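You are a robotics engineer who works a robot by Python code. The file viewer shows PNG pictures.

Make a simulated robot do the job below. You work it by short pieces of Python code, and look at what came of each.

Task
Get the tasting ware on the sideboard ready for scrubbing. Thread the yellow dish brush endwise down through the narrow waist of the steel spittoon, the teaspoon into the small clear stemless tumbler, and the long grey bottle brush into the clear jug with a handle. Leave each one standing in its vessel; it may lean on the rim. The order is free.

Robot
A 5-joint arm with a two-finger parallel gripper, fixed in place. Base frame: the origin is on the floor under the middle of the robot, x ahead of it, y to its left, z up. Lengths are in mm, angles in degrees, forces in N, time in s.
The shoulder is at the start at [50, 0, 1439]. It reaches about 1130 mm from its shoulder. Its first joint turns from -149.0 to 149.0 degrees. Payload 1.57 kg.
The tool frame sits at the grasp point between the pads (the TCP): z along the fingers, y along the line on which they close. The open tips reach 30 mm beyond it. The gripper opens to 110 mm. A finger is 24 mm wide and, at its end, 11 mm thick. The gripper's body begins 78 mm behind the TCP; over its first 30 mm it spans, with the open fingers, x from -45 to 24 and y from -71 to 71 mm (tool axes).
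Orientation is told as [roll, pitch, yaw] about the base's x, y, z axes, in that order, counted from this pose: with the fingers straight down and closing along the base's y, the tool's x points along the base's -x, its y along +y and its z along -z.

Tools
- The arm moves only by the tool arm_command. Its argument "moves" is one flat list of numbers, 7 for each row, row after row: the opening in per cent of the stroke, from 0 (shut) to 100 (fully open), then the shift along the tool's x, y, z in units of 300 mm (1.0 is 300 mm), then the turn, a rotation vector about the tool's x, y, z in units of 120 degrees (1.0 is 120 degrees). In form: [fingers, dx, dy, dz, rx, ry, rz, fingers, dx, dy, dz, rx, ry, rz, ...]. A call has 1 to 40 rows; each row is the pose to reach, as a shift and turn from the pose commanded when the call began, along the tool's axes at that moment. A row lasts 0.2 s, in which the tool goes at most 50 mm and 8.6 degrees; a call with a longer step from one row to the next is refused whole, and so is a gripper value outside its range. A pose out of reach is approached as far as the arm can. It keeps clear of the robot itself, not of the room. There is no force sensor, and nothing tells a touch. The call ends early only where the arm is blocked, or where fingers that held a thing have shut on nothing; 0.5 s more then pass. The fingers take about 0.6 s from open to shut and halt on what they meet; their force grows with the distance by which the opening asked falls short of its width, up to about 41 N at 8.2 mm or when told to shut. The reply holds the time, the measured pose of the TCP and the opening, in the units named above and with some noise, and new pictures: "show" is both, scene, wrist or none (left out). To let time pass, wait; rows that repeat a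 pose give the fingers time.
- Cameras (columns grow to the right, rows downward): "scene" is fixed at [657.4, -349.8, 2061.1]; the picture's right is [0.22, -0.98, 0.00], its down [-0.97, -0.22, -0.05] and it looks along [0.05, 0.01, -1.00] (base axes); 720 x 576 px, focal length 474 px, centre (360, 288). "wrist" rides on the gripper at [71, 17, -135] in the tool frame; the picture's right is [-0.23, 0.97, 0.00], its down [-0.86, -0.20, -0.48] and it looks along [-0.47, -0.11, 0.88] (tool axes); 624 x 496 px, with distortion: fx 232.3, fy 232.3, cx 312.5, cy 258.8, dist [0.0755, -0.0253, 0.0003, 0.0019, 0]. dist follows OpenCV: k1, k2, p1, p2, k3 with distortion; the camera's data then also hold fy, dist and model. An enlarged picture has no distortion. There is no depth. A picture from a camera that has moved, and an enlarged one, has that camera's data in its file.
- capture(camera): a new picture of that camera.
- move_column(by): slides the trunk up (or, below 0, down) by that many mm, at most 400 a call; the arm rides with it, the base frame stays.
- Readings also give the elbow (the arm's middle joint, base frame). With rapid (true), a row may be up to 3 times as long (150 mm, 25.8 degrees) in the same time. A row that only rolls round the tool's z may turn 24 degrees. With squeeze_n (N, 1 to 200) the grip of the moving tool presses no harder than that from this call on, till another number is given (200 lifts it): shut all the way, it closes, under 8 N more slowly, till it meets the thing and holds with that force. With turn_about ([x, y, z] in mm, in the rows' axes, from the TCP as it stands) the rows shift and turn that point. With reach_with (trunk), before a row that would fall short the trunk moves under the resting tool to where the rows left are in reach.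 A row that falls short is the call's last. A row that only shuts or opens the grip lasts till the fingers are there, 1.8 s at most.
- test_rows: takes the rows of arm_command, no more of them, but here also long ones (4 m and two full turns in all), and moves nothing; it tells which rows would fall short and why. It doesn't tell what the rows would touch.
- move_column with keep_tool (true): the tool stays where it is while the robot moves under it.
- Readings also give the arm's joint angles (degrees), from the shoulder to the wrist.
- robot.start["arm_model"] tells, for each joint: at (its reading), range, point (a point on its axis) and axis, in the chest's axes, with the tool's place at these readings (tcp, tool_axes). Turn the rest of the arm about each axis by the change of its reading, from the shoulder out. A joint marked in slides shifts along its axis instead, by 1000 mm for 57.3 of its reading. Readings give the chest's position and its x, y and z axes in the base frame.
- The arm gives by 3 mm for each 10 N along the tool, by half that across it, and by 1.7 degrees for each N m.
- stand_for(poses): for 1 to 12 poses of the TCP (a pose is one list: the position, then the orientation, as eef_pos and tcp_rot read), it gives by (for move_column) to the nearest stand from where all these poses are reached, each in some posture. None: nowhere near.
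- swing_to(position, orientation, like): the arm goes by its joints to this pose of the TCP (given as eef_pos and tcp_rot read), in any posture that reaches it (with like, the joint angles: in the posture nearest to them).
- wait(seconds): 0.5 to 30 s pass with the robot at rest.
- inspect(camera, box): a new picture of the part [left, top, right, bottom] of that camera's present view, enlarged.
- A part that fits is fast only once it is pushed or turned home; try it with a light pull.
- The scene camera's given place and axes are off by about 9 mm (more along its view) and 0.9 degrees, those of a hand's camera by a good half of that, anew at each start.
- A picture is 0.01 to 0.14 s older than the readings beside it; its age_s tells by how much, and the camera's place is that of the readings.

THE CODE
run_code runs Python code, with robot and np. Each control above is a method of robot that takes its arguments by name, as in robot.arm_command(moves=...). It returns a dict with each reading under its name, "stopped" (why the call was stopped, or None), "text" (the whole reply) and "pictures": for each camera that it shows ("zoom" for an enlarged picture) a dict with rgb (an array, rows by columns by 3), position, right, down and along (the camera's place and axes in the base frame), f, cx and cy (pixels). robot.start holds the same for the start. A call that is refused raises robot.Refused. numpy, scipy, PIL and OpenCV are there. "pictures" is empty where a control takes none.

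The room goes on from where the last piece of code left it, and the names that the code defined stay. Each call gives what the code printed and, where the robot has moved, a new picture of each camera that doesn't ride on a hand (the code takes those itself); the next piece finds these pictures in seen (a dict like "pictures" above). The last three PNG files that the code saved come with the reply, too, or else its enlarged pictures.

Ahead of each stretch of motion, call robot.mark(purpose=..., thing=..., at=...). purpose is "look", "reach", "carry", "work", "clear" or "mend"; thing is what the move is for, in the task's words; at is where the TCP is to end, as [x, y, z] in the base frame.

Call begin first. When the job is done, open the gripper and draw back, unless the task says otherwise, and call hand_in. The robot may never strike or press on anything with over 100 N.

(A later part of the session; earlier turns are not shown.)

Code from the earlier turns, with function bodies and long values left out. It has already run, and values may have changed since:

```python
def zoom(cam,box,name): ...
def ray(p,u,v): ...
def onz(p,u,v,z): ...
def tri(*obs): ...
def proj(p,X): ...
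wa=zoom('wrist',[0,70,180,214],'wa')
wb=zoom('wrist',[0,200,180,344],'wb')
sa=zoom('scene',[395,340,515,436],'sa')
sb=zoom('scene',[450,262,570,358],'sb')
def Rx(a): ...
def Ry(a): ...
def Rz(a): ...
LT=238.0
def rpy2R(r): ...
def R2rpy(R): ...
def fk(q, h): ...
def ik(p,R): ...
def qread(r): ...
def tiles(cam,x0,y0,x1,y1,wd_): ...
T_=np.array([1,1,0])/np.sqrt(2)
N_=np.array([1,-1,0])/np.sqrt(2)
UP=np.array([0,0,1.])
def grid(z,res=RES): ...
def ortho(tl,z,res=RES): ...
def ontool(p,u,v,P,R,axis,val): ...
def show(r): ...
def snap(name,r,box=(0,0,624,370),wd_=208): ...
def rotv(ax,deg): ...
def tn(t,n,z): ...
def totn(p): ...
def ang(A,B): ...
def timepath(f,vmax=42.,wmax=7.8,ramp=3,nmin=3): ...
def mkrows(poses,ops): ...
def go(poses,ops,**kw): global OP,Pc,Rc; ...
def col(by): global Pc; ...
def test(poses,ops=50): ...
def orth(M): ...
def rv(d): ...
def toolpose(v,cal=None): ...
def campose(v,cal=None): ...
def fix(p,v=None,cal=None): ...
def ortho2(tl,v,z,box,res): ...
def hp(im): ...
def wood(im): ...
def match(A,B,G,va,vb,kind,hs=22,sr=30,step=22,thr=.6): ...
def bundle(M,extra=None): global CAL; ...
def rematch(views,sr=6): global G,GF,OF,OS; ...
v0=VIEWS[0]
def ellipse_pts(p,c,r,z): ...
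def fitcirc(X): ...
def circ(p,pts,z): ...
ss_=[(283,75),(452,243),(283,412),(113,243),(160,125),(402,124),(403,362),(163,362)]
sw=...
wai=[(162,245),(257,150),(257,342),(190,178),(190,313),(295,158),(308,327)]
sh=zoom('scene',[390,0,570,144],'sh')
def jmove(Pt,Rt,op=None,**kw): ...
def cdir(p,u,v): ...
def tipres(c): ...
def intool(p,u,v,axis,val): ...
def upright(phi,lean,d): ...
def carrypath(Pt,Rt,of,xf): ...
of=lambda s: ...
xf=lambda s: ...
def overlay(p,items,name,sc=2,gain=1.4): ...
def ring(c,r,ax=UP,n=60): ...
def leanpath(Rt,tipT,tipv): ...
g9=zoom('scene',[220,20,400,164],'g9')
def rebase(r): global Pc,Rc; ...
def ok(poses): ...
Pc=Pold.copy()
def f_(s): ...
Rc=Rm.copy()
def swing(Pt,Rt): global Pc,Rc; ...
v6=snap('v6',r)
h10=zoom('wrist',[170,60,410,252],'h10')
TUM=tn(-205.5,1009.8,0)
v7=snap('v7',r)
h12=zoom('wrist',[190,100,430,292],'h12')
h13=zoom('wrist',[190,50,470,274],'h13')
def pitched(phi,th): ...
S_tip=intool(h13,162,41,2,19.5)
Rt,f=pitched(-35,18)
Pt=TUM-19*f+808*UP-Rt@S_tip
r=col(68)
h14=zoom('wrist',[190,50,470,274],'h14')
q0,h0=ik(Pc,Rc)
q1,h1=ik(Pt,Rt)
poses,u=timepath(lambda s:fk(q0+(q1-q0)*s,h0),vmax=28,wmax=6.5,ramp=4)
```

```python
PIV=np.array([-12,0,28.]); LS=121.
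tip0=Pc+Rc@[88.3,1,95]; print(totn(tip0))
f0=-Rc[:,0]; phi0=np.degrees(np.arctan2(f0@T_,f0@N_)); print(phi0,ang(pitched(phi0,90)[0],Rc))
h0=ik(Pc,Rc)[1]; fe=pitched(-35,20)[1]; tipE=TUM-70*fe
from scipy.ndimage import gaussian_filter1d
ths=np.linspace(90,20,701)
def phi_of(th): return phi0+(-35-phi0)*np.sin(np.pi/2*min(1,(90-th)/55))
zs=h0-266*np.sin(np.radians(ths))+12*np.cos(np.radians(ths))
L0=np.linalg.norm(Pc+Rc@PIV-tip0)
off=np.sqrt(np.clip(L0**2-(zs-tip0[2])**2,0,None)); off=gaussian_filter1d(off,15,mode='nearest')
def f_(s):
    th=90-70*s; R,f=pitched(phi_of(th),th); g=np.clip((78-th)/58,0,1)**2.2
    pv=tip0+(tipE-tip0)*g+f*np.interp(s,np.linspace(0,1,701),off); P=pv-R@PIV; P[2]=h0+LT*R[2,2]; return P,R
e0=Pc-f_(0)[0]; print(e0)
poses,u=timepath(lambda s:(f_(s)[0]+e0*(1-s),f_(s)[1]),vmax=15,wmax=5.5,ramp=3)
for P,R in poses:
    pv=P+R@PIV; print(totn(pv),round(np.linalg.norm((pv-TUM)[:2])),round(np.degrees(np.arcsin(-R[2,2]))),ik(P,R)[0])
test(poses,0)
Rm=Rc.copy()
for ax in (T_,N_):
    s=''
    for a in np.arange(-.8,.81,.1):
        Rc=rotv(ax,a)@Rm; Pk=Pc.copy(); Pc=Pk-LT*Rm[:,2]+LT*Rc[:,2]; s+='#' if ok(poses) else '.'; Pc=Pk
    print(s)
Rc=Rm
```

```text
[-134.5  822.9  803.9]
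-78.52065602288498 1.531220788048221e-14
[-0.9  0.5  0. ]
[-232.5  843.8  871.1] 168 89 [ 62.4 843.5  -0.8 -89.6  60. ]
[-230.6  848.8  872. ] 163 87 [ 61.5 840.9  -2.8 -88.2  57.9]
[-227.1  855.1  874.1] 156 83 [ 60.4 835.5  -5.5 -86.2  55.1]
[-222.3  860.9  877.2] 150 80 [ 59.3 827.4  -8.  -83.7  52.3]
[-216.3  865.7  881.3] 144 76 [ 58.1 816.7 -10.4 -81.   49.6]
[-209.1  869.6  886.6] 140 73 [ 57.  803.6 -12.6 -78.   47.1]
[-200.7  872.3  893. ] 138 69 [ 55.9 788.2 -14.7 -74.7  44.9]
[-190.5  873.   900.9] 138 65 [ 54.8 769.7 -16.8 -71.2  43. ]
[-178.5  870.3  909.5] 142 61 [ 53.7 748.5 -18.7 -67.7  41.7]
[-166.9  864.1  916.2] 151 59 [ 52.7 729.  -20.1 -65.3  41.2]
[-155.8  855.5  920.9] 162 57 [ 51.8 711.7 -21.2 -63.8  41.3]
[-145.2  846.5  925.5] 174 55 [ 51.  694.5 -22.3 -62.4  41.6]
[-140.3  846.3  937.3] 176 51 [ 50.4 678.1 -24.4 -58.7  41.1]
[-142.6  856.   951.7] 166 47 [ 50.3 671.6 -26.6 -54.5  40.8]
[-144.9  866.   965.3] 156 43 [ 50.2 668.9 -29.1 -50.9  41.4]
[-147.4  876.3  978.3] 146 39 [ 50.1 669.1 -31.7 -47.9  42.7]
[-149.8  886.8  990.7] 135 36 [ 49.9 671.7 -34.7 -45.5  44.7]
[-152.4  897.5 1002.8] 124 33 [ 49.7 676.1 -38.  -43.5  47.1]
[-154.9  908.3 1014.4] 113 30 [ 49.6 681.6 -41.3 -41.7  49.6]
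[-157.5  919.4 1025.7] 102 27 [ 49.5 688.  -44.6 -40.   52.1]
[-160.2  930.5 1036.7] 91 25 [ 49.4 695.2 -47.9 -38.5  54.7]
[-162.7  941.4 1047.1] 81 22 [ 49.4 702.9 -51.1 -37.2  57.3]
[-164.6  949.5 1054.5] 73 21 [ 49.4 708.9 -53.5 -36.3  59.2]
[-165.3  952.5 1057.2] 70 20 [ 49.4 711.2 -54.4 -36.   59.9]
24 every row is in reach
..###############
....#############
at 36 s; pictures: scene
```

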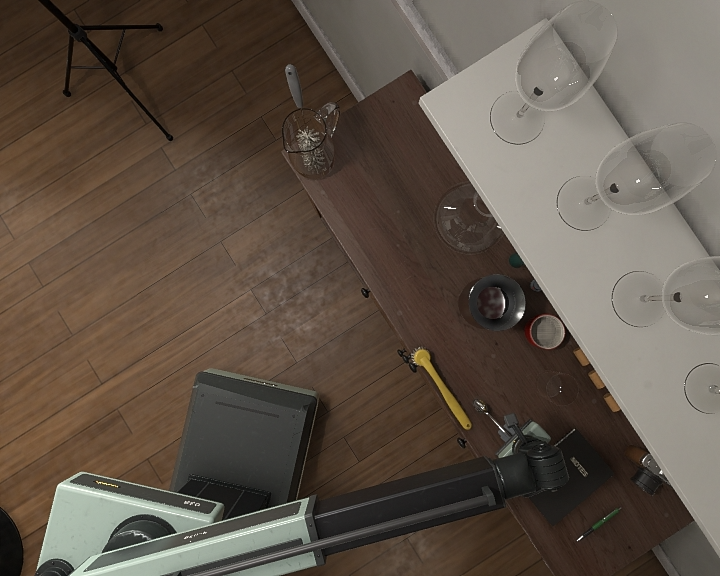

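```python
off=gaussian_filter1d(np.sqrt(np.clip(L0**2-(zs-tip0[2])**2,0,None)),45,mode='nearest'); tipE=TUM-75*fe
def f_(s):
    th=90-70*s; R,f=pitched(phi0+(-35-phi0)*np.sin(np.pi/2*s),th); g=np.clip((78-th)/58,0,1)**1.7
    pv=tip0+(tipE-tip0)*g+f*np.interp(s,np.linspace(0,1,701),off); P=pv-R@PIV; P[2]=h0+LT*R[2,2]; return P,R
e0=Pc-f_(0)[0]
poses,u=timepath(lambda s:(f_(s)[0]+e0*(1-s),f_(s)[1]),vmax=16,wmax=5.5,ramp=4)
print([totn(P+R@PIV).round().tolist() for P,R in poses])
assert ok(poses)
r=go(poses,0); print(r['text'])
v9=snap('v9',r)
g12=zoom('scene',[480,330,620,442],'g12')
h17=zoom('wrist',[170,30,470,270],'h17')
```

```text
[[-233.0, 843.0, 871.0], [-231.0, 847.0, 872.0], [-228.0, 851.0, 874.0], [-224.0, 856.0, 877.0], [-218.0, 861.0, 881.0], [-211.0, 865.0, 887.0], [-203.0, 869.0, 894.0], [-191.0, 871.0, 902.0], [-178.0, 869.0, 910.0], [-165.0, 865.0, 918.0], [-153.0, 861.0, 928.0], [-146.0, 862.0, 941.0], [-145.0, 870.0, 956.0], [-148.0, 880.0, 970.0], [-150.0, 890.0, 984.0], [-152.0, 901.0, 998.0], [-154.0, 911.0, 1011.0], [-157.0, 922.0, 1024.0], [-159.0, 932.0, 1037.0], [-161.0, 941.0, 1048.0], [-162.0, 946.0, 1055.0], [-162.0, 948.0, 1057.0]]
{'stopped': None, 'time_s': 41.2, 'eef_pos': [551.0, -755.0, 1054.4], 'tcp_rot': [0.4, -70.0, -80.2], 'opening': 7.8, 'joint angles': [49.2, 0.0, 0.0, 10.7, -54.5, -36.1, 60.2], 'chest position': [-0.0, 0.6, 1136.7], 'trunk travel left (down, up)': [-632.0, 338.0]}
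err [ 0.6  0.5 -1.1] 0.22
time_s: 41.2
eef_pos: [551.0, -755.0, 1054.4]
tcp_rot: [0.4, -70.0, -80.2]
opening: 7.8
joint angles: [49.2, 0.0, 0.0, 10.7, -54.5, -36.1, 60.2]
elbow: [446.0, -461.1, 1138.7]
joints allow a turn about the tool's z of: [110.0, -230.0]
trunk travel left (down, up): [-632.0, 338.0]
chest position: [-0.0, 0.6, 1136.7]
chest axes: [[1.0, 0.0, 0.0], [0.0, 1.0, 0.0], [0.0, 0.0, 1.0]]
at 41 s; pictures: scene, v9.png, g12.png, h17.png
```

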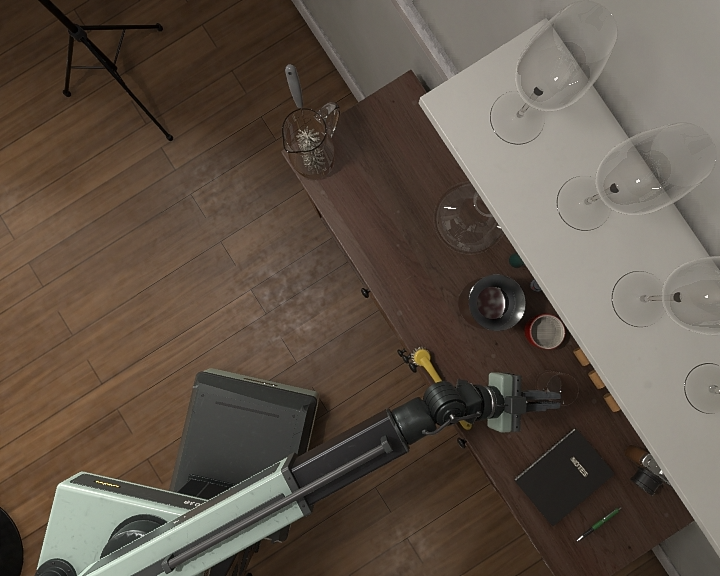

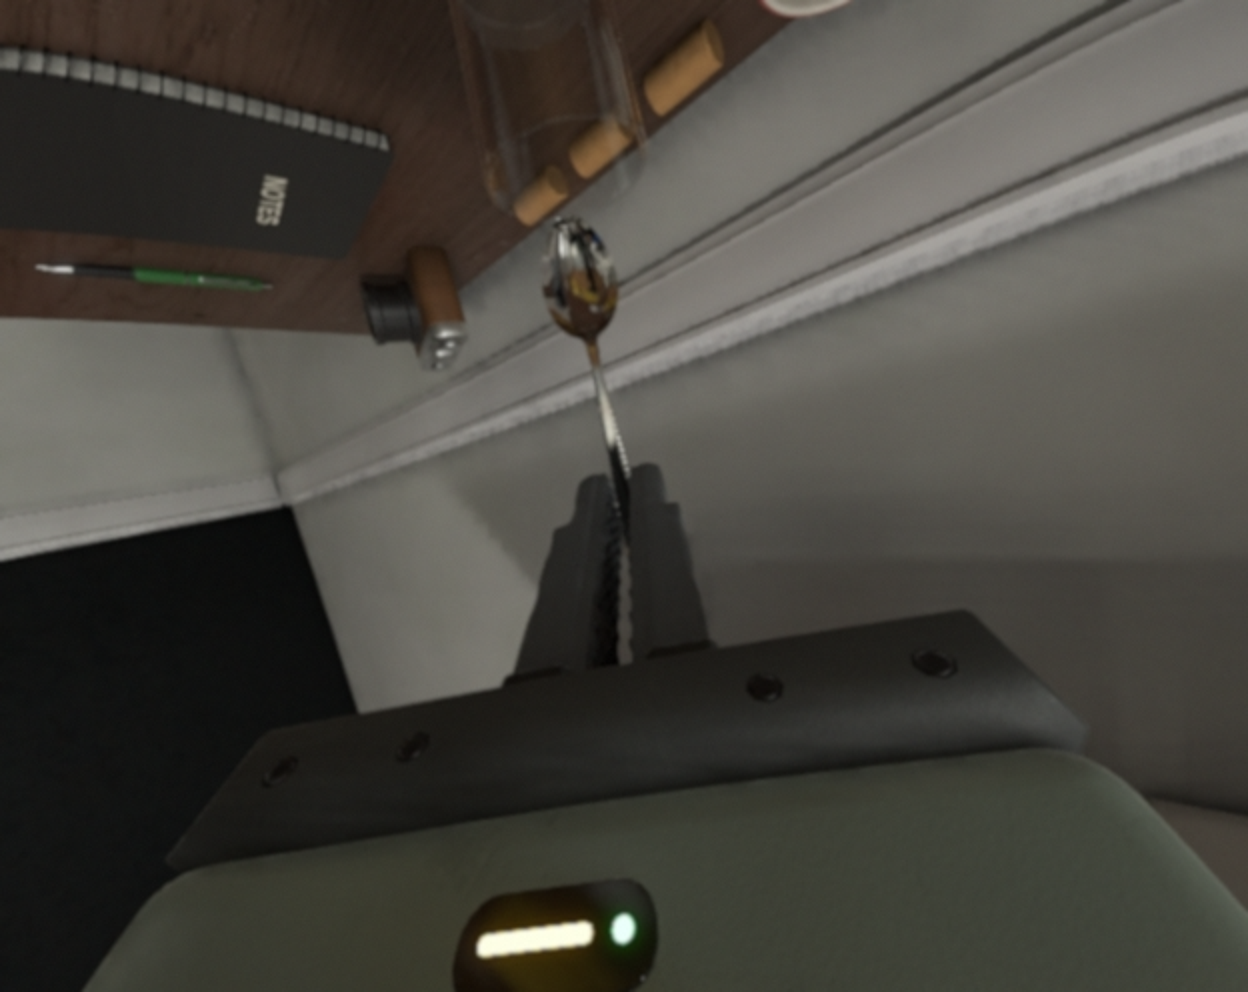

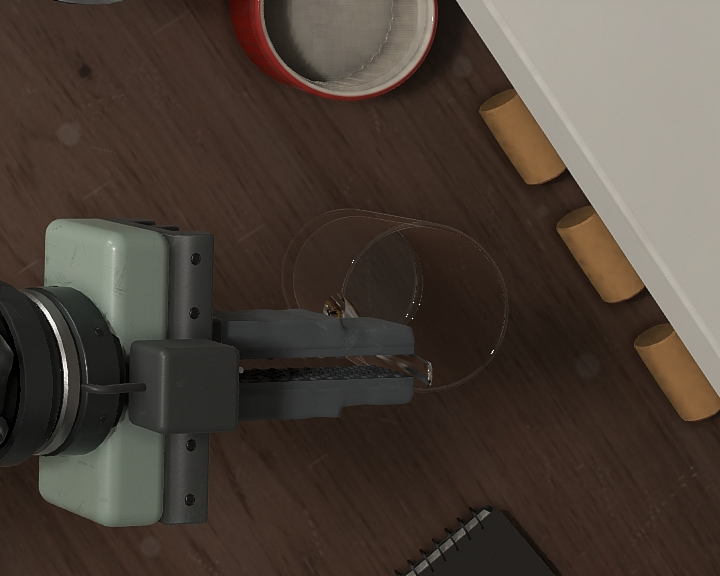

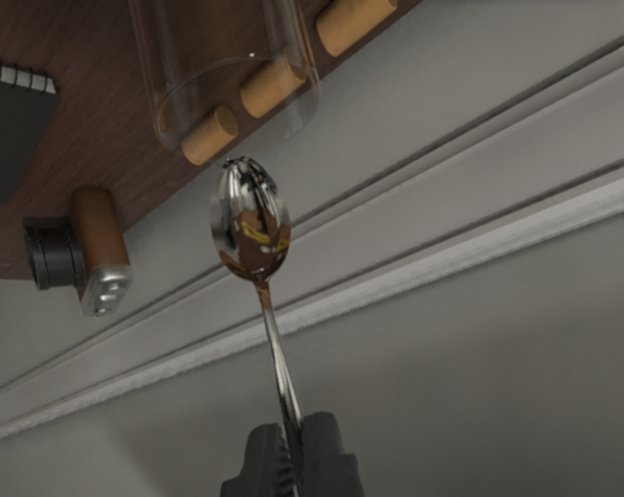

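```python
P9,R9=toolpose(v9)
X,e=tri((fix(h17,v9),238,157),(fix(g12),327,300)); print(totn(X),e,R9.T@(X-P9))
for z in (50,60,70,80,90):
    a=intool(h17,238,157,2,z); print(a,np.linalg.norm(a-PIV), 'bowl w',np.linalg.norm(intool(h17,210,220,2,z-8)-intool(h17,290,212,2,z-8)))
print('w0',np.linalg.norm(intool(h13,131,140,2,19)-intool(h13,243,115,2,19)))
print(ontool(fix(g12),431,373,P9,R9,1,0),ontool(fix(g12),431,373,P9,R9,0,-31))
g13=zoom('scene',[530,375,580,415],'g13')
overlay(fix(h17,v9),[(ring(TUM+891*UP,39.3),(0,255,0))],'a',gain=1.8)
```

```text
[-165.5  960.8  936.3] [3.0, 3.0] [96.3  3.6 80.6]
[93.1  3.4 50. ] 107.44392800452368 bowl w 25.342117920697238
[94.1  2.5 60. ] 110.81165885472157 bowl w 26.79142997392985
[95.   1.6 70. ] 114.96803343397455 bowl w 28.240742027162465
[96.   0.7 80. ] 119.83101679307474 bowl w 29.690054080395083
[96.9 -0.2 90. ] 125.31837598730363 bowl w 31.1393661336277
w0 28.167950042006208
[-30.3   0.   22.8] [-31.    0.2  22.1]
at 41 s; pictures: g13.png, a.png
```

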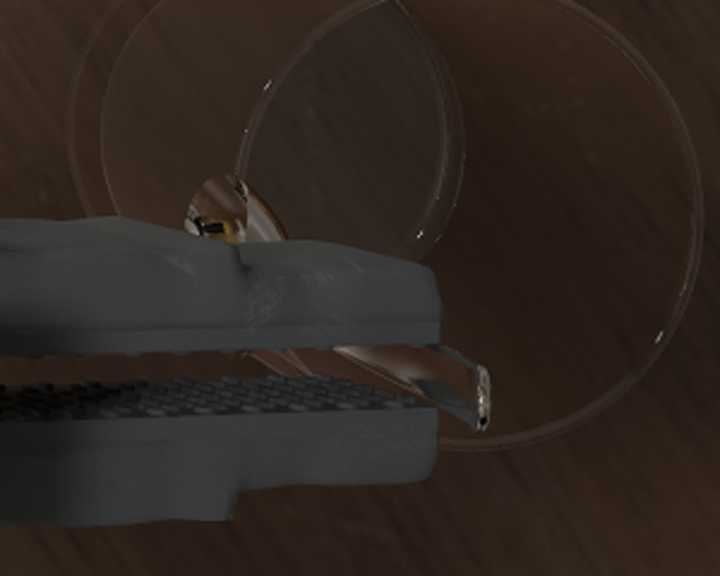

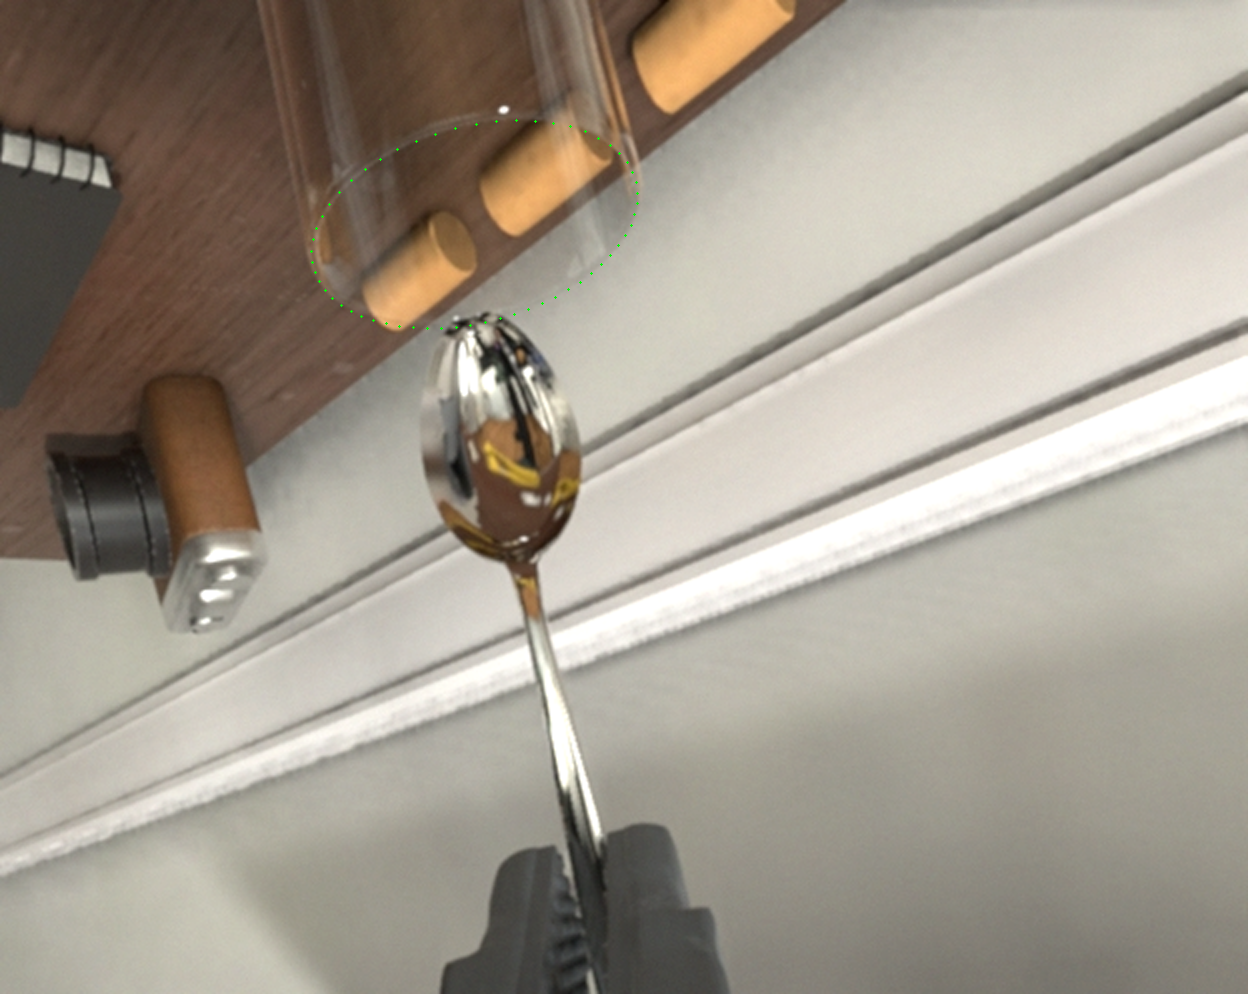

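```python
S_tip=np.array([96,1,78.])
Pt=TUM+4*fe-Rc@S_tip; Pt[2]=Pc[2]
Ps=Pc.copy();Rk=Rc.copy()
poses,u=timepath(lambda s:(Ps+(Pt-Ps)*s,Rk),vmax=16,ramp=3)
assert ok(poses)
robot.mark(purpose='carry',thing='teaspoon into the small clear tumbler',at=[round(Pt[0]),round(Pt[1]),925])
r=go(poses,0)
h18=zoom('wrist',[170,30,470,270],'h18')
g14=zoom('scene',[520,345,620,425],'g14')
v10=dict(name='v10',P=np.array(r['eef_pos']),R=rpy2R(r['tcp_rot']))
overlay(fix(g14),[(ring(TUM+891*UP,39.3),(0,255,0)),(v10['P']+v10['R']@S_tip,(255,0,0))],'a',gain=1.8)
```

```text
{'stopped': None, 'time_s': 42.9, 'eef_pos': [560.2, -823.3, 1054.8], 'tcp_rot': [0.3, -70.1, -80.2], 'opening': 7.8, 'joint angles': [52.0, 0.0, 0.0, 14.1, -52.3, -33.8, 57.4], 'chest position': [-0.0, 0.5, 1136.7], 'trunk travel left (down, up)': [-632.0, 338.0]}
err [-1.2  0.3 -0.7] 0.16
at 43 s; pictures: scene, h18.png, g14.png, a.png
```

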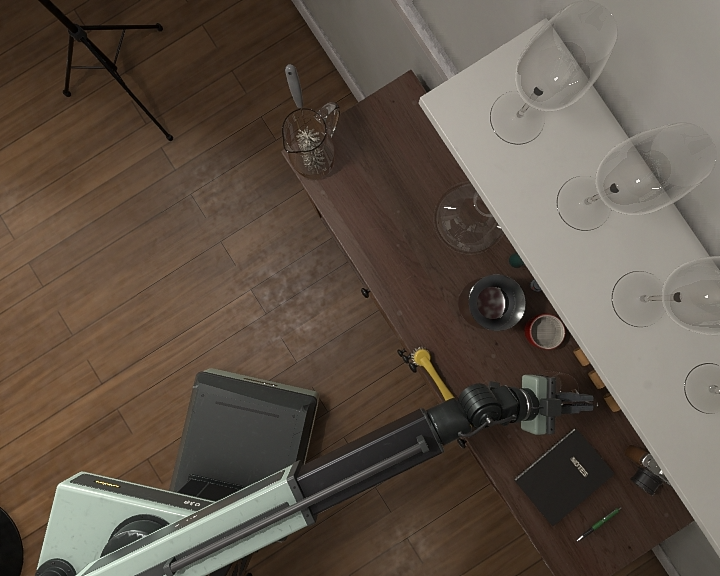

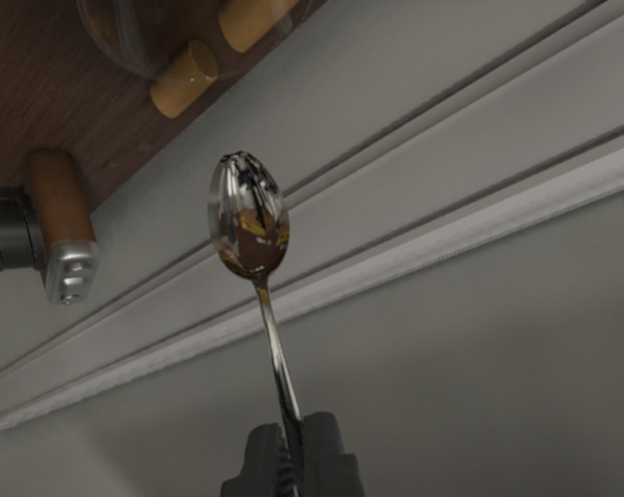

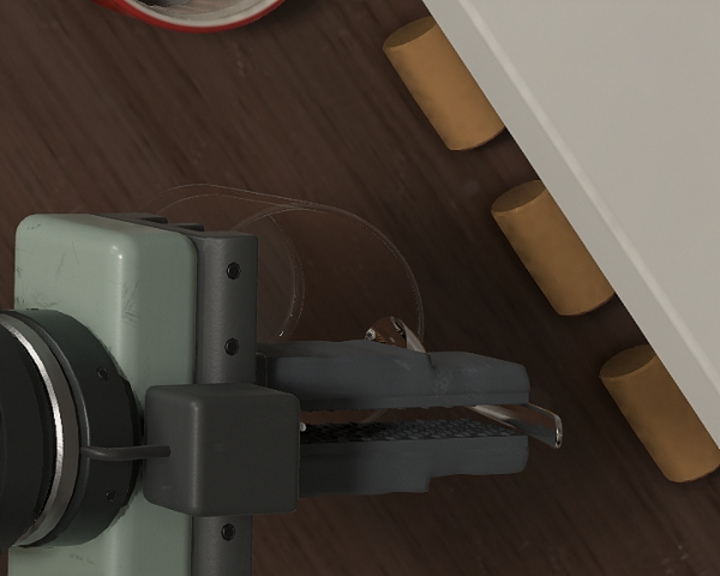

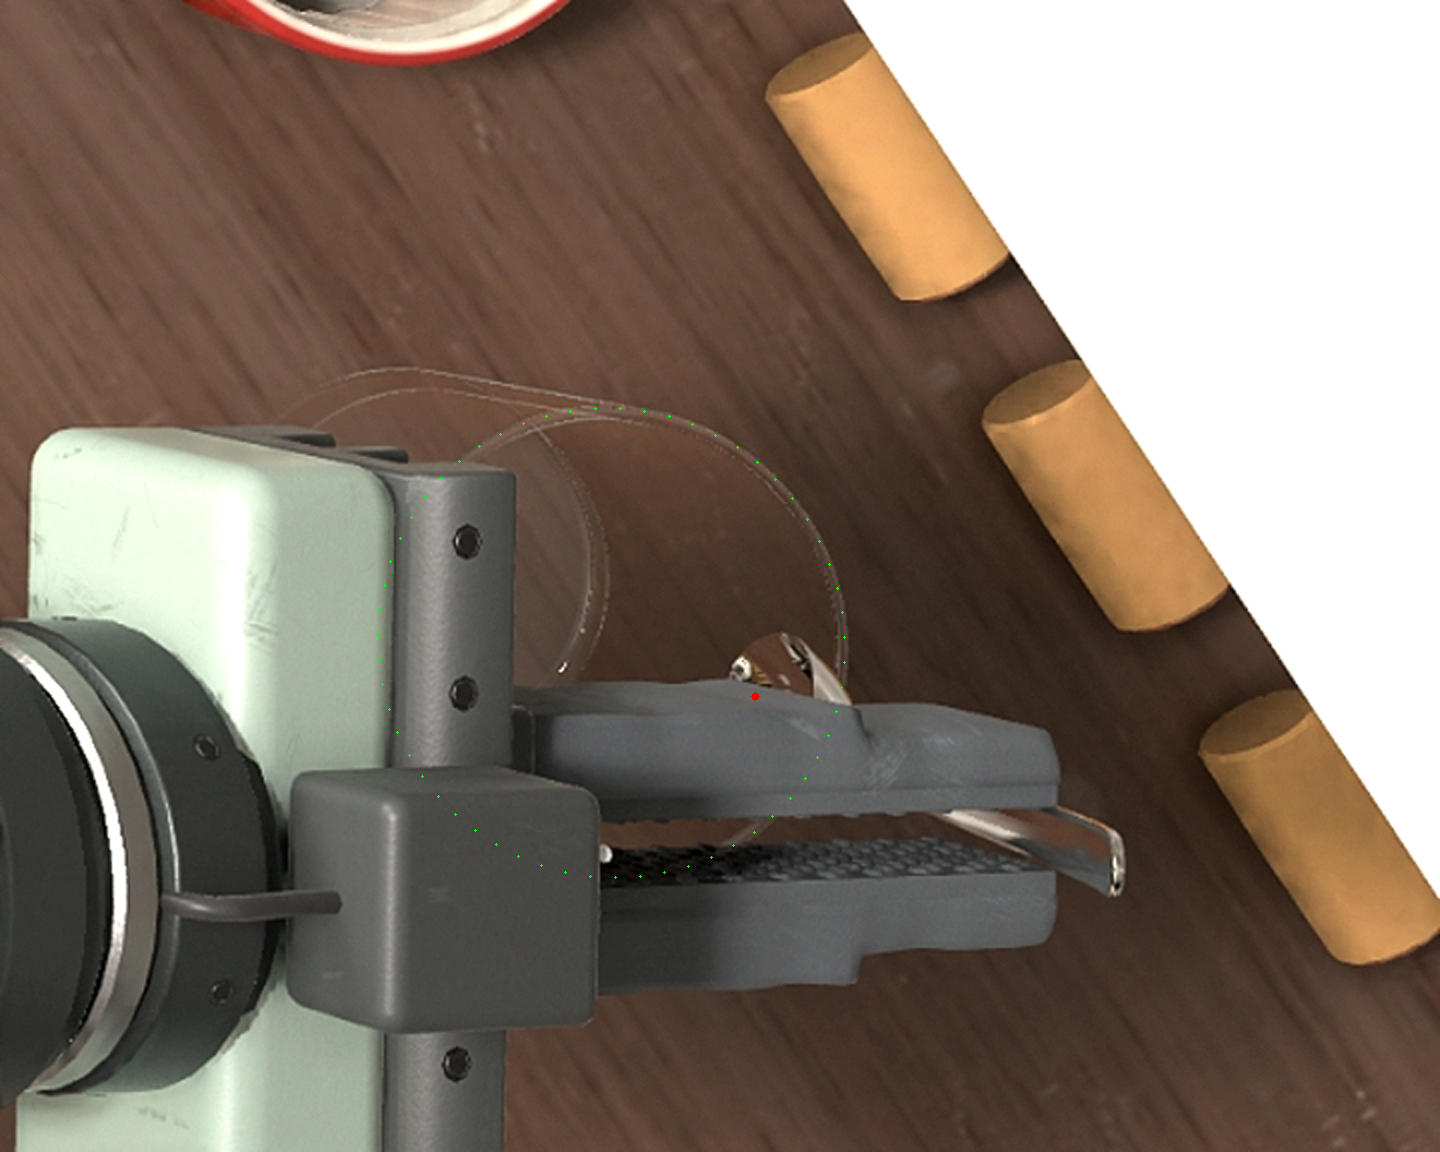

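```python
r=col(-129)
v11=dict(name='v11',P=np.array(r['eef_pos']),R=rpy2R(r['tcp_rot']))
h19=zoom('wrist',[170,30,470,270],'h19')
overlay(fix(h19,v11),[(ring(TUM+891*UP,39.3),(0,255,0)),(ring(TUM+806*UP,31),(0,255,255))],'a',gain=1.8)
```

```text
{'stopped': None, 'time_s': 45.4, 'eef_pos': [562.2, -823.1, 926.2], 'tcp_rot': [0.3, -69.8, -80.1], 'opening': 7.7, 'joint angles': [51.9, 0.0, 0.0, 14.1, -52.0, -34.0, 57.2], 'chest position': [-0.4, 0.1, 1008.5], 'trunk travel left (down, up)': [-503.0, 467.0]}
err [ 0.8  0.5 -0.3] 0.29
at 45 s; pictures: scene, h19.png, a.png
```

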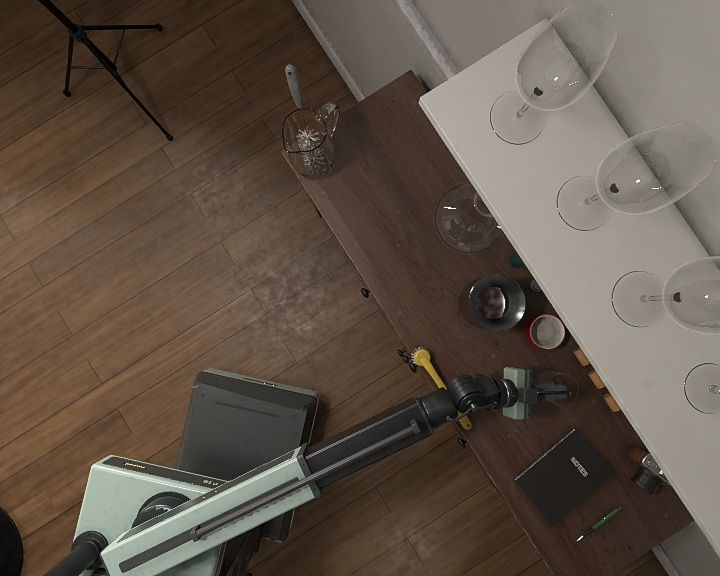

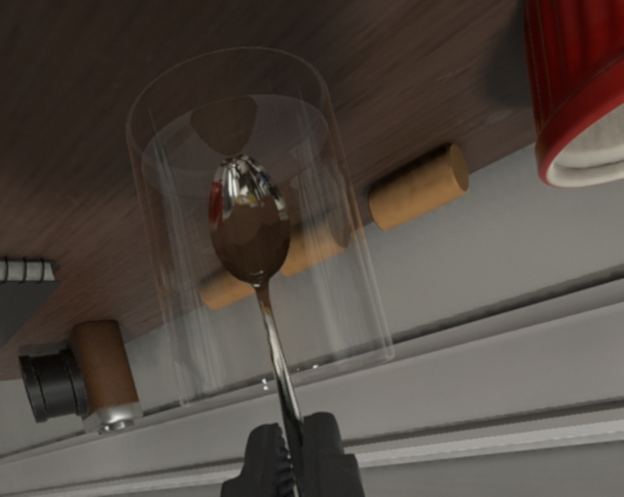

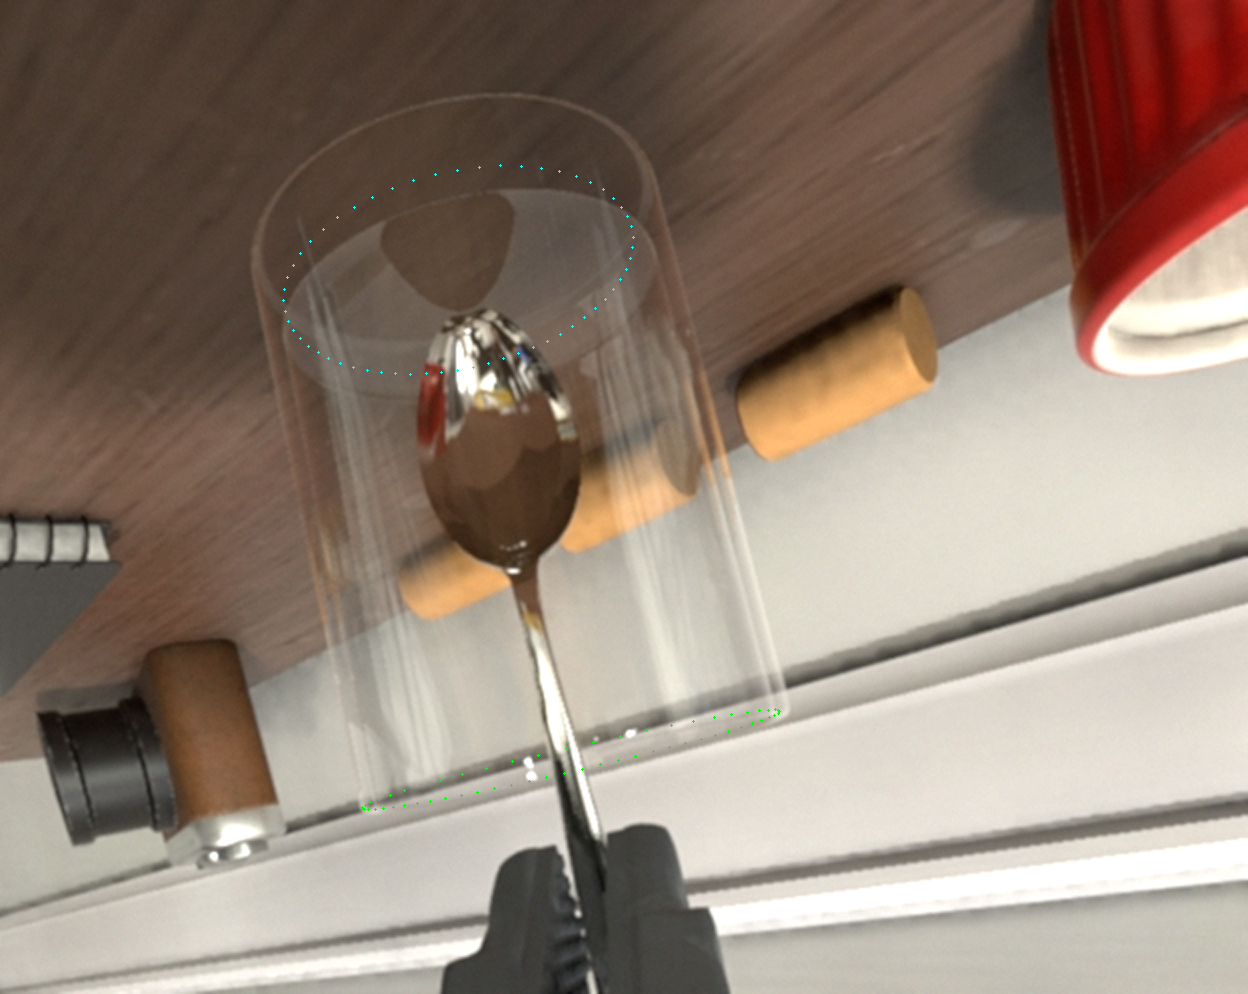

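```python
robot.mark(purpose='clear',thing='teaspoon',at=(Pc+130*UP).round().tolist())
r=go([(Pc,Rc)],50,squeeze_n=200)
h20=zoom('wrist',[150,50,490,322],'h20')
g15=zoom('scene',[500,335,620,431],'g15')
# yellow brush model
for k,o in {'hole':[(fix(sa),438,515),(fix(wa,v0),73,134),(fix(h10,v6),197,290),(fix(h12,v7),37,254)],
 'neckend':[(fix(sa),168,107),(fix(wa,v0),458,346)],'disc':[(fix(sa),164,104),(fix(wa,v0),465,346)]}.items():
    X,e=tri(*o); print(k,totn(X),e)
for q in [(104,63),(95,83),(94,102),(116,50),(143,38),(183,42),(108,139),(100,118)]: print(totn(onz(fix(sa),*q,808)))
for q in [(537,348),(533,361),(528,378),(523,319),(498,298),(505,389)]: print([totn(onz(fix(wa,v0),*q,z)) for z in (802,810)])
for q in [(289,335),(336,315),(340,420),(388,390),(385,488),(432,455)]: print(totn(onz(fix(sa),*q,812)))
```

```text
{'stopped': None, 'time_s': 46.4, 'eef_pos': [562.3, -822.8, 926.6], 'tcp_rot': [0.3, -69.9, -80.2], 'opening': 55.1, 'joint angles': [51.9, 0.0, 0.0, 14.1, -51.9, -34.0, 57.1], 'chest position': [-0.4, 0.1, 1008.5], 'trunk travel left (down, up)': [-503.0, 467.0]}
err [0.9 0.8 0.1] 0.17
hole [-179.1  772.7  814.2] [0.1, 0.4, 0.5, 0.2]
neckend [ 32.3 768.7 831.7] [0.7, 0.7]
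disc [ 33.8 768.2 828.3] [0.6, 0.6]
[ 60.3 757.3 808. ]
[ 55.2 749.2 808. ]
[ 48.5 744.4 808. ]
[ 62.3 764.8 808. ]
[ 60.3 777.5 808. ]
[ 49.4 791.3 808. ]
[ 31.7 740.8 808. ]
[ 41.2 742.8 808. ]
[array([ 57.7, 758.9, 802. ]), array([ 61.4, 755.3, 810. ])]
[array([ 57.5, 767.9, 802. ]), array([ 61.2, 764.2, 810. ])]
[array([ 57.4, 779.9, 802. ]), array([ 61.1, 776. , 810. ])]
[array([ 46.2, 746.3, 802. ]), array([ 50. , 742.9, 810. ])]
[array([ 30.4, 742.1, 802. ]), array([ 34.5, 738.8, 810. ])]
[array([ 46.6, 794.3, 802. ]), array([ 50.5, 790.1, 810. ])]
[-80.8 760.8 812. ]
[-84.5 782.7 812. ]
[-123.1  759.5  812. ]
[-123.5  784.   812. ]
[-157.9  759.9  812. ]
[-157.   784.8  812. ]
at 47 s; pictures: scene, h20.png, g15.png
```

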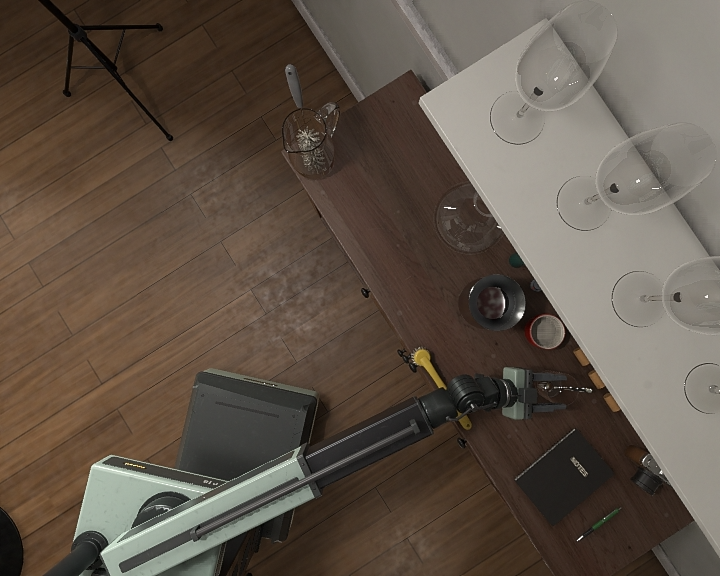

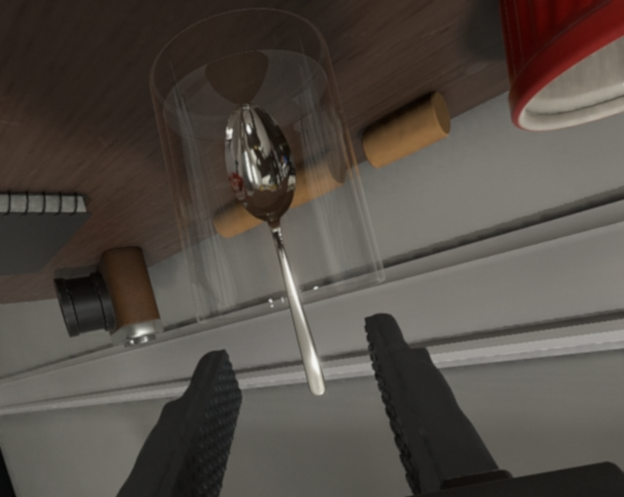

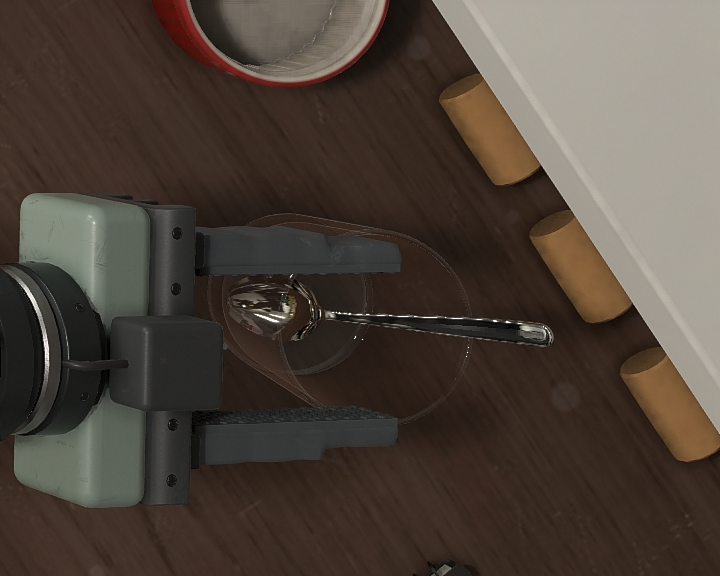

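```python
print('floor/skirting',[totn(onz(fix(g9),*q,0)) for q in [(339,2),(553,327)]])
print('back corner',totn(onz(fix(sh),84,278,800)))
def onn(p,u,v,n):
    o,d=ray(p,u,v); return o+d*(n-o@N_)/(d@N_)
for n_ in (1185,1200,1215,1230):
    c=onn(fix(sh),627,72,n_); fr=onz(fix(sh),120,391,c[2]); lo=onn(fix(sh),115,413,fr@N_); print(n_,totn(c),totn(fr),totn(lo))
for z in (948,950,952): print(circ(fix(sb),ss_,z),circ(fix(wb,v0),sw,z))
print(circ(fix(sb),wai,917))
yu=tn(34,768.2,0)-tn(-179,772.7,0); yu/=np.linalg.norm(yu)
phy=np.degrees(np.arctan2(-yu@T_,-yu@N_))
Ry_,_=pitched(phy,84); Py_=tn(-128,771.7,812)-22*Ry_[:,2]; print(phy,totn(Py_),ik(Py_,Ry_),ik(Pc,Rc))
q0,h0=ik(Pc,Rc); q1,h1=ik(Py_,Ry_)
for s in np.linspace(0,1,9):
    P,R=fk(q0+(q1-q0)*s,1135); print(totn(P),totn(P+30*R[:,2]))
```

```text
floor/skirting [array([1452.8, 1184.7,    0. ]), array([1010.1, 1185.8,    0. ])]
back corner [ 699.  1167.9  800. ]
1185 [ 442.7 1185.  1350. ] [ 443.3  953.4 1350. ] [ 442.9  953.4 1331.6]
1200 [ 449.9 1200.  1327.8] [ 450.4  961.1 1327.8] [ 450.   961.1 1308.9]
1215 [ 457.  1215.  1305.6] [ 457.5  968.9 1305.6] [ 457.1  968.9 1286.1]
1230 [ 464.1 1230.  1283.4] [ 464.7  976.6 1283.4] [ 464.2  976.6 1263.3]
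(array([ 64.9, 978.9, 948. ]), np.float64(65.8), np.float64(0.23)) (array([ 63.5, 980.2, 948. ]), np.float64(65.5), np.float64(0.87))
(array([ 65.1, 978.5, 950. ]), np.float64(65.7), np.float64(0.23)) (array([ 64.8, 977.8, 950. ]), np.float64(65.2), np.float64(0.87))
(array([ 65.4, 978. , 952. ]), np.float64(65.6), np.float64(0.23)) (array([ 66. , 975.4, 952. ]), np.float64(64.8), np.float64(0.86))
(array([ 65. , 977.6, 917. ]), np.float64(38.3), np.float64(0.18))
-88.78970583107875 [-125.7  771.7  833.9] (array([ 55.5, 748.3,  -5.9, -88.8,  78.4]), np.float64(1070.5756927957511)) (array([ 51.9, 766.5, -52.3, -34. ,  57.3]), np.float64(1007.882074446771))
[-185.4  979.4 1053.6] [-201.6 1002.5 1043.3]
[-197.8  957.3 1027.8] [-214.8  977.9 1014.3]
[-203.7  933.3 1001.5] [-220.8  951.3  984.7]
[-203.4  907.8  976. ] [-219.7  923.   955.9]
[-196.9  881.3  952.4] [-211.8  893.5  929.4]
[-185.  854.  932.] [-197.7  863.3  906.4]
[-168.5  826.5  915.6] [-178.3  832.7  888. ]
[-148.3  799.   904.2] [-154.9  802.   875.1]
[-125.7  771.7  898.3] [-128.8  771.7  868.5]
at 47 s; pictures: none, as the robot has not moved
```

```python
r=col(118)
robot.mark(purpose='reach',thing='yellow dish brush',at=Py_.round().tolist())
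r=swing(Py_,Ry_)
v12=snap('v12',r)
h21=zoom('wrist',[150,0,450,240],'h21')
pf,Rf=fk(ik(Py_,Ry_)[0],ik(Py_,Ry_)[1])
box=lambda y:np.array([pf+Rf@[x,y+np.sign(y)*k,30] for x in np.linspace(-12,12,9) for k in (0,11)])
overlay(fix(h21,v12),[(box(27.5),(0,255,0)),(box(-27.5),(0,255,0)),(tn(-128,771.7,812),(255,0,0))],'a')
```

```text
{'stopped': None, 'time_s': 48.6, 'eef_pos': [561.4, -822.6, 1045.0], 'tcp_rot': [0.1, -69.8, -80.1], 'opening': 55.1, 'joint angles': [51.9, 0.0, 0.0, 14.1, -51.9, -34.0, 57.1], 'chest position': [-0.8, -0.9, 1126.5], 'trunk travel left (down, up)': [-621.0, 349.0]}
err [-0.   1.   0.5] 0.2
time_s: 50.3
eef_pos: [457.9, -634.4, 889.8]
tcp_rot: [0.0, -6.1, -133.9]
opening: 55.1
joint angles: [55.4, 0.0, 0.0, 13.0, -6.0, -88.6, 78.4]
elbow: [415.5, -532.4, 1124.4]
trunk travel left (down, up): [-621.0, 349.0]
chest position: [-0.7, -0.9, 1126.0]
chest axes: [[1.0, 0.0, 0.0], [0.0, 1.0, 0.0001], [0.0, -0.0001, 1.0]]
err [1.1 0.1 0.6] 0.15
at 50 s; pictures: scene, v12.png, h21.png, a.png
```

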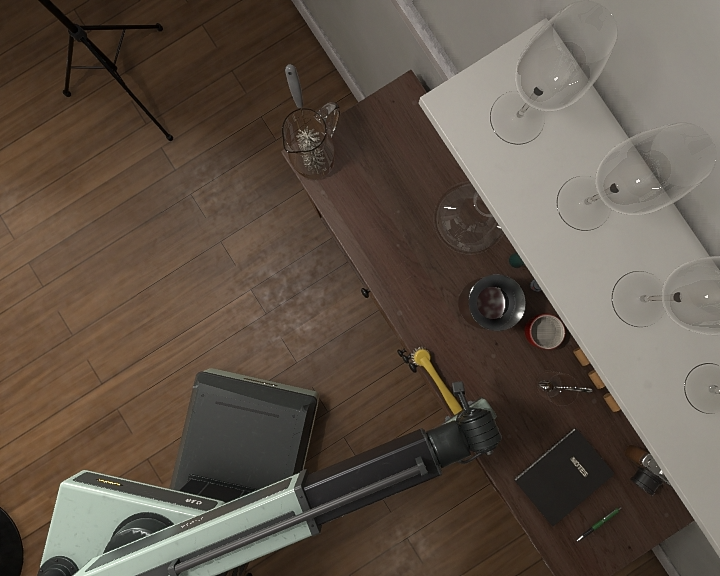

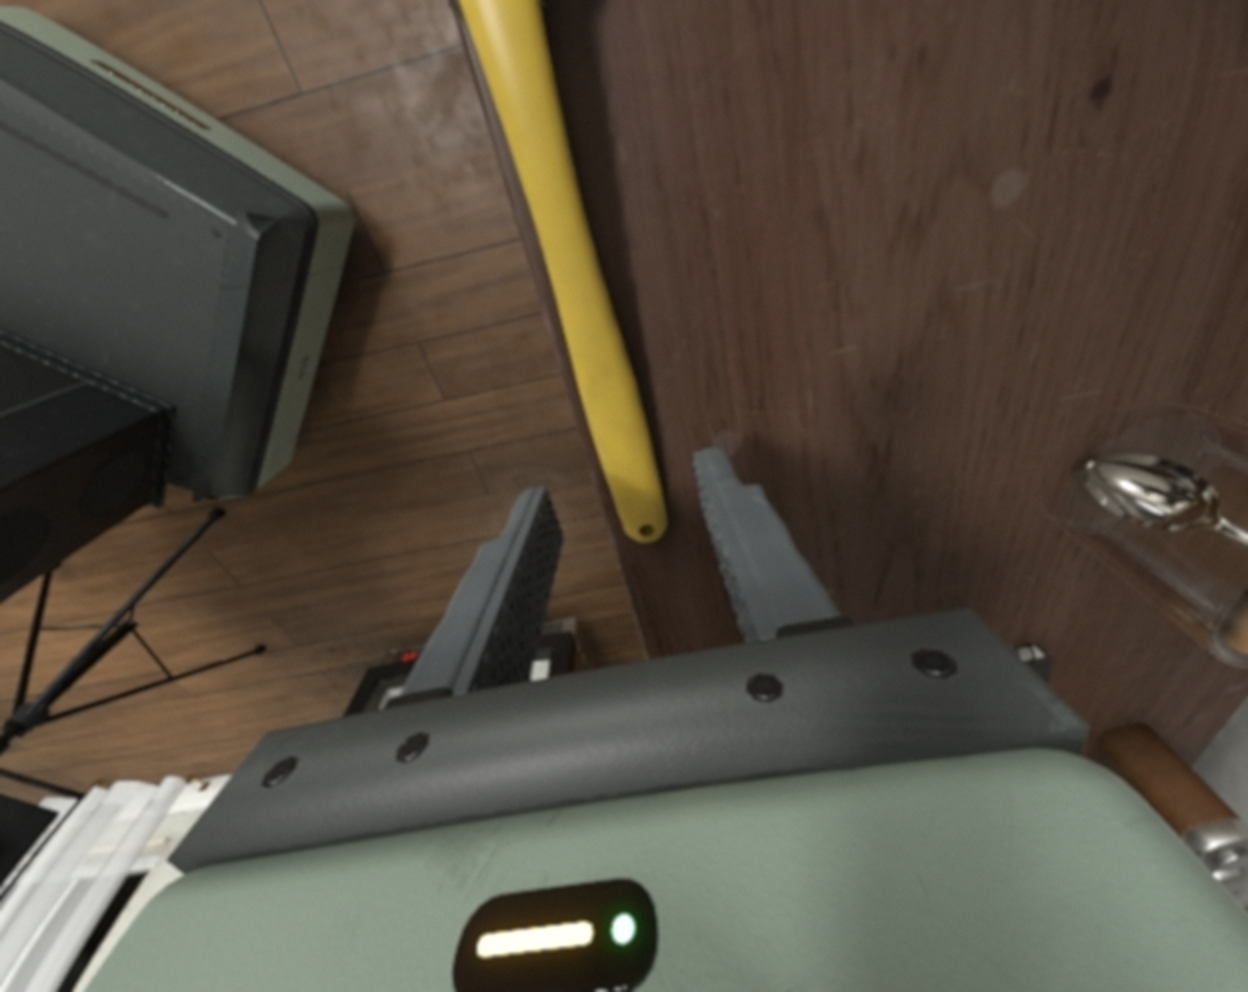

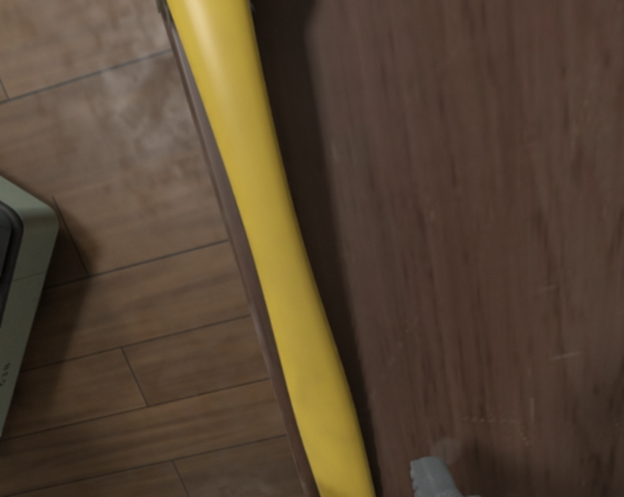

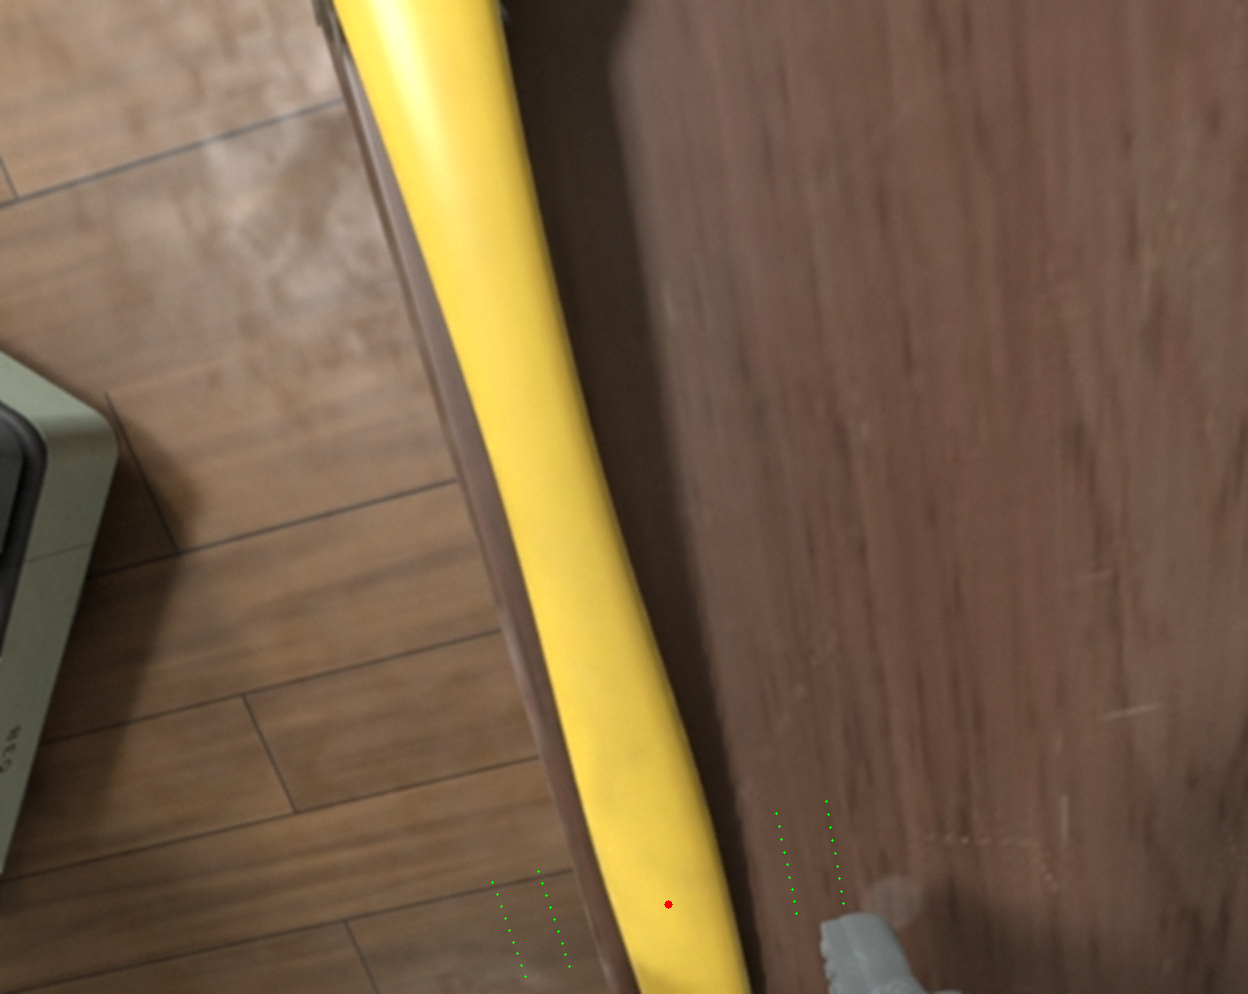

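```python
r=col(833.6-889.6)
assert r['eef_pos'][2]>832
r=go([(Pc,Rc)],0)
rY=r
h22=zoom('wrist',[130,0,510,304],'h22')
g16=zoom('scene',[385,325,485,405],'g16')
```

```text
{'stopped': None, 'time_s': 51.6, 'eef_pos': [456.3, -634.1, 832.5], 'tcp_rot': [0.1, -6.1, -133.7], 'opening': 55.1, 'joint angles': [55.5, 0.0, 0.0, 13.1, -5.9, -88.7, 78.3], 'chest position': [-0.6, -0.1, 1069.8], 'trunk travel left (down, up)': [-565.0, 405.0]}
err [-0.5  0.4 -0.7] 0.17
{'stopped': None, 'time_s': 52.7, 'eef_pos': [456.3, -634.1, 832.5], 'tcp_rot': [0.0, -6.1, -133.7], 'opening': 24.1, 'joint angles': [55.5, 0.0, 0.0, 13.1, -5.9, -88.7, 78.3], 'chest position': [-0.6, -0.1, 1069.8], 'trunk travel left (down, up)': [-565.0, 405.0]}
err [-0.5  0.4 -0.7] 0.13
at 53 s; pictures: scene, h22.png, g16.png
```

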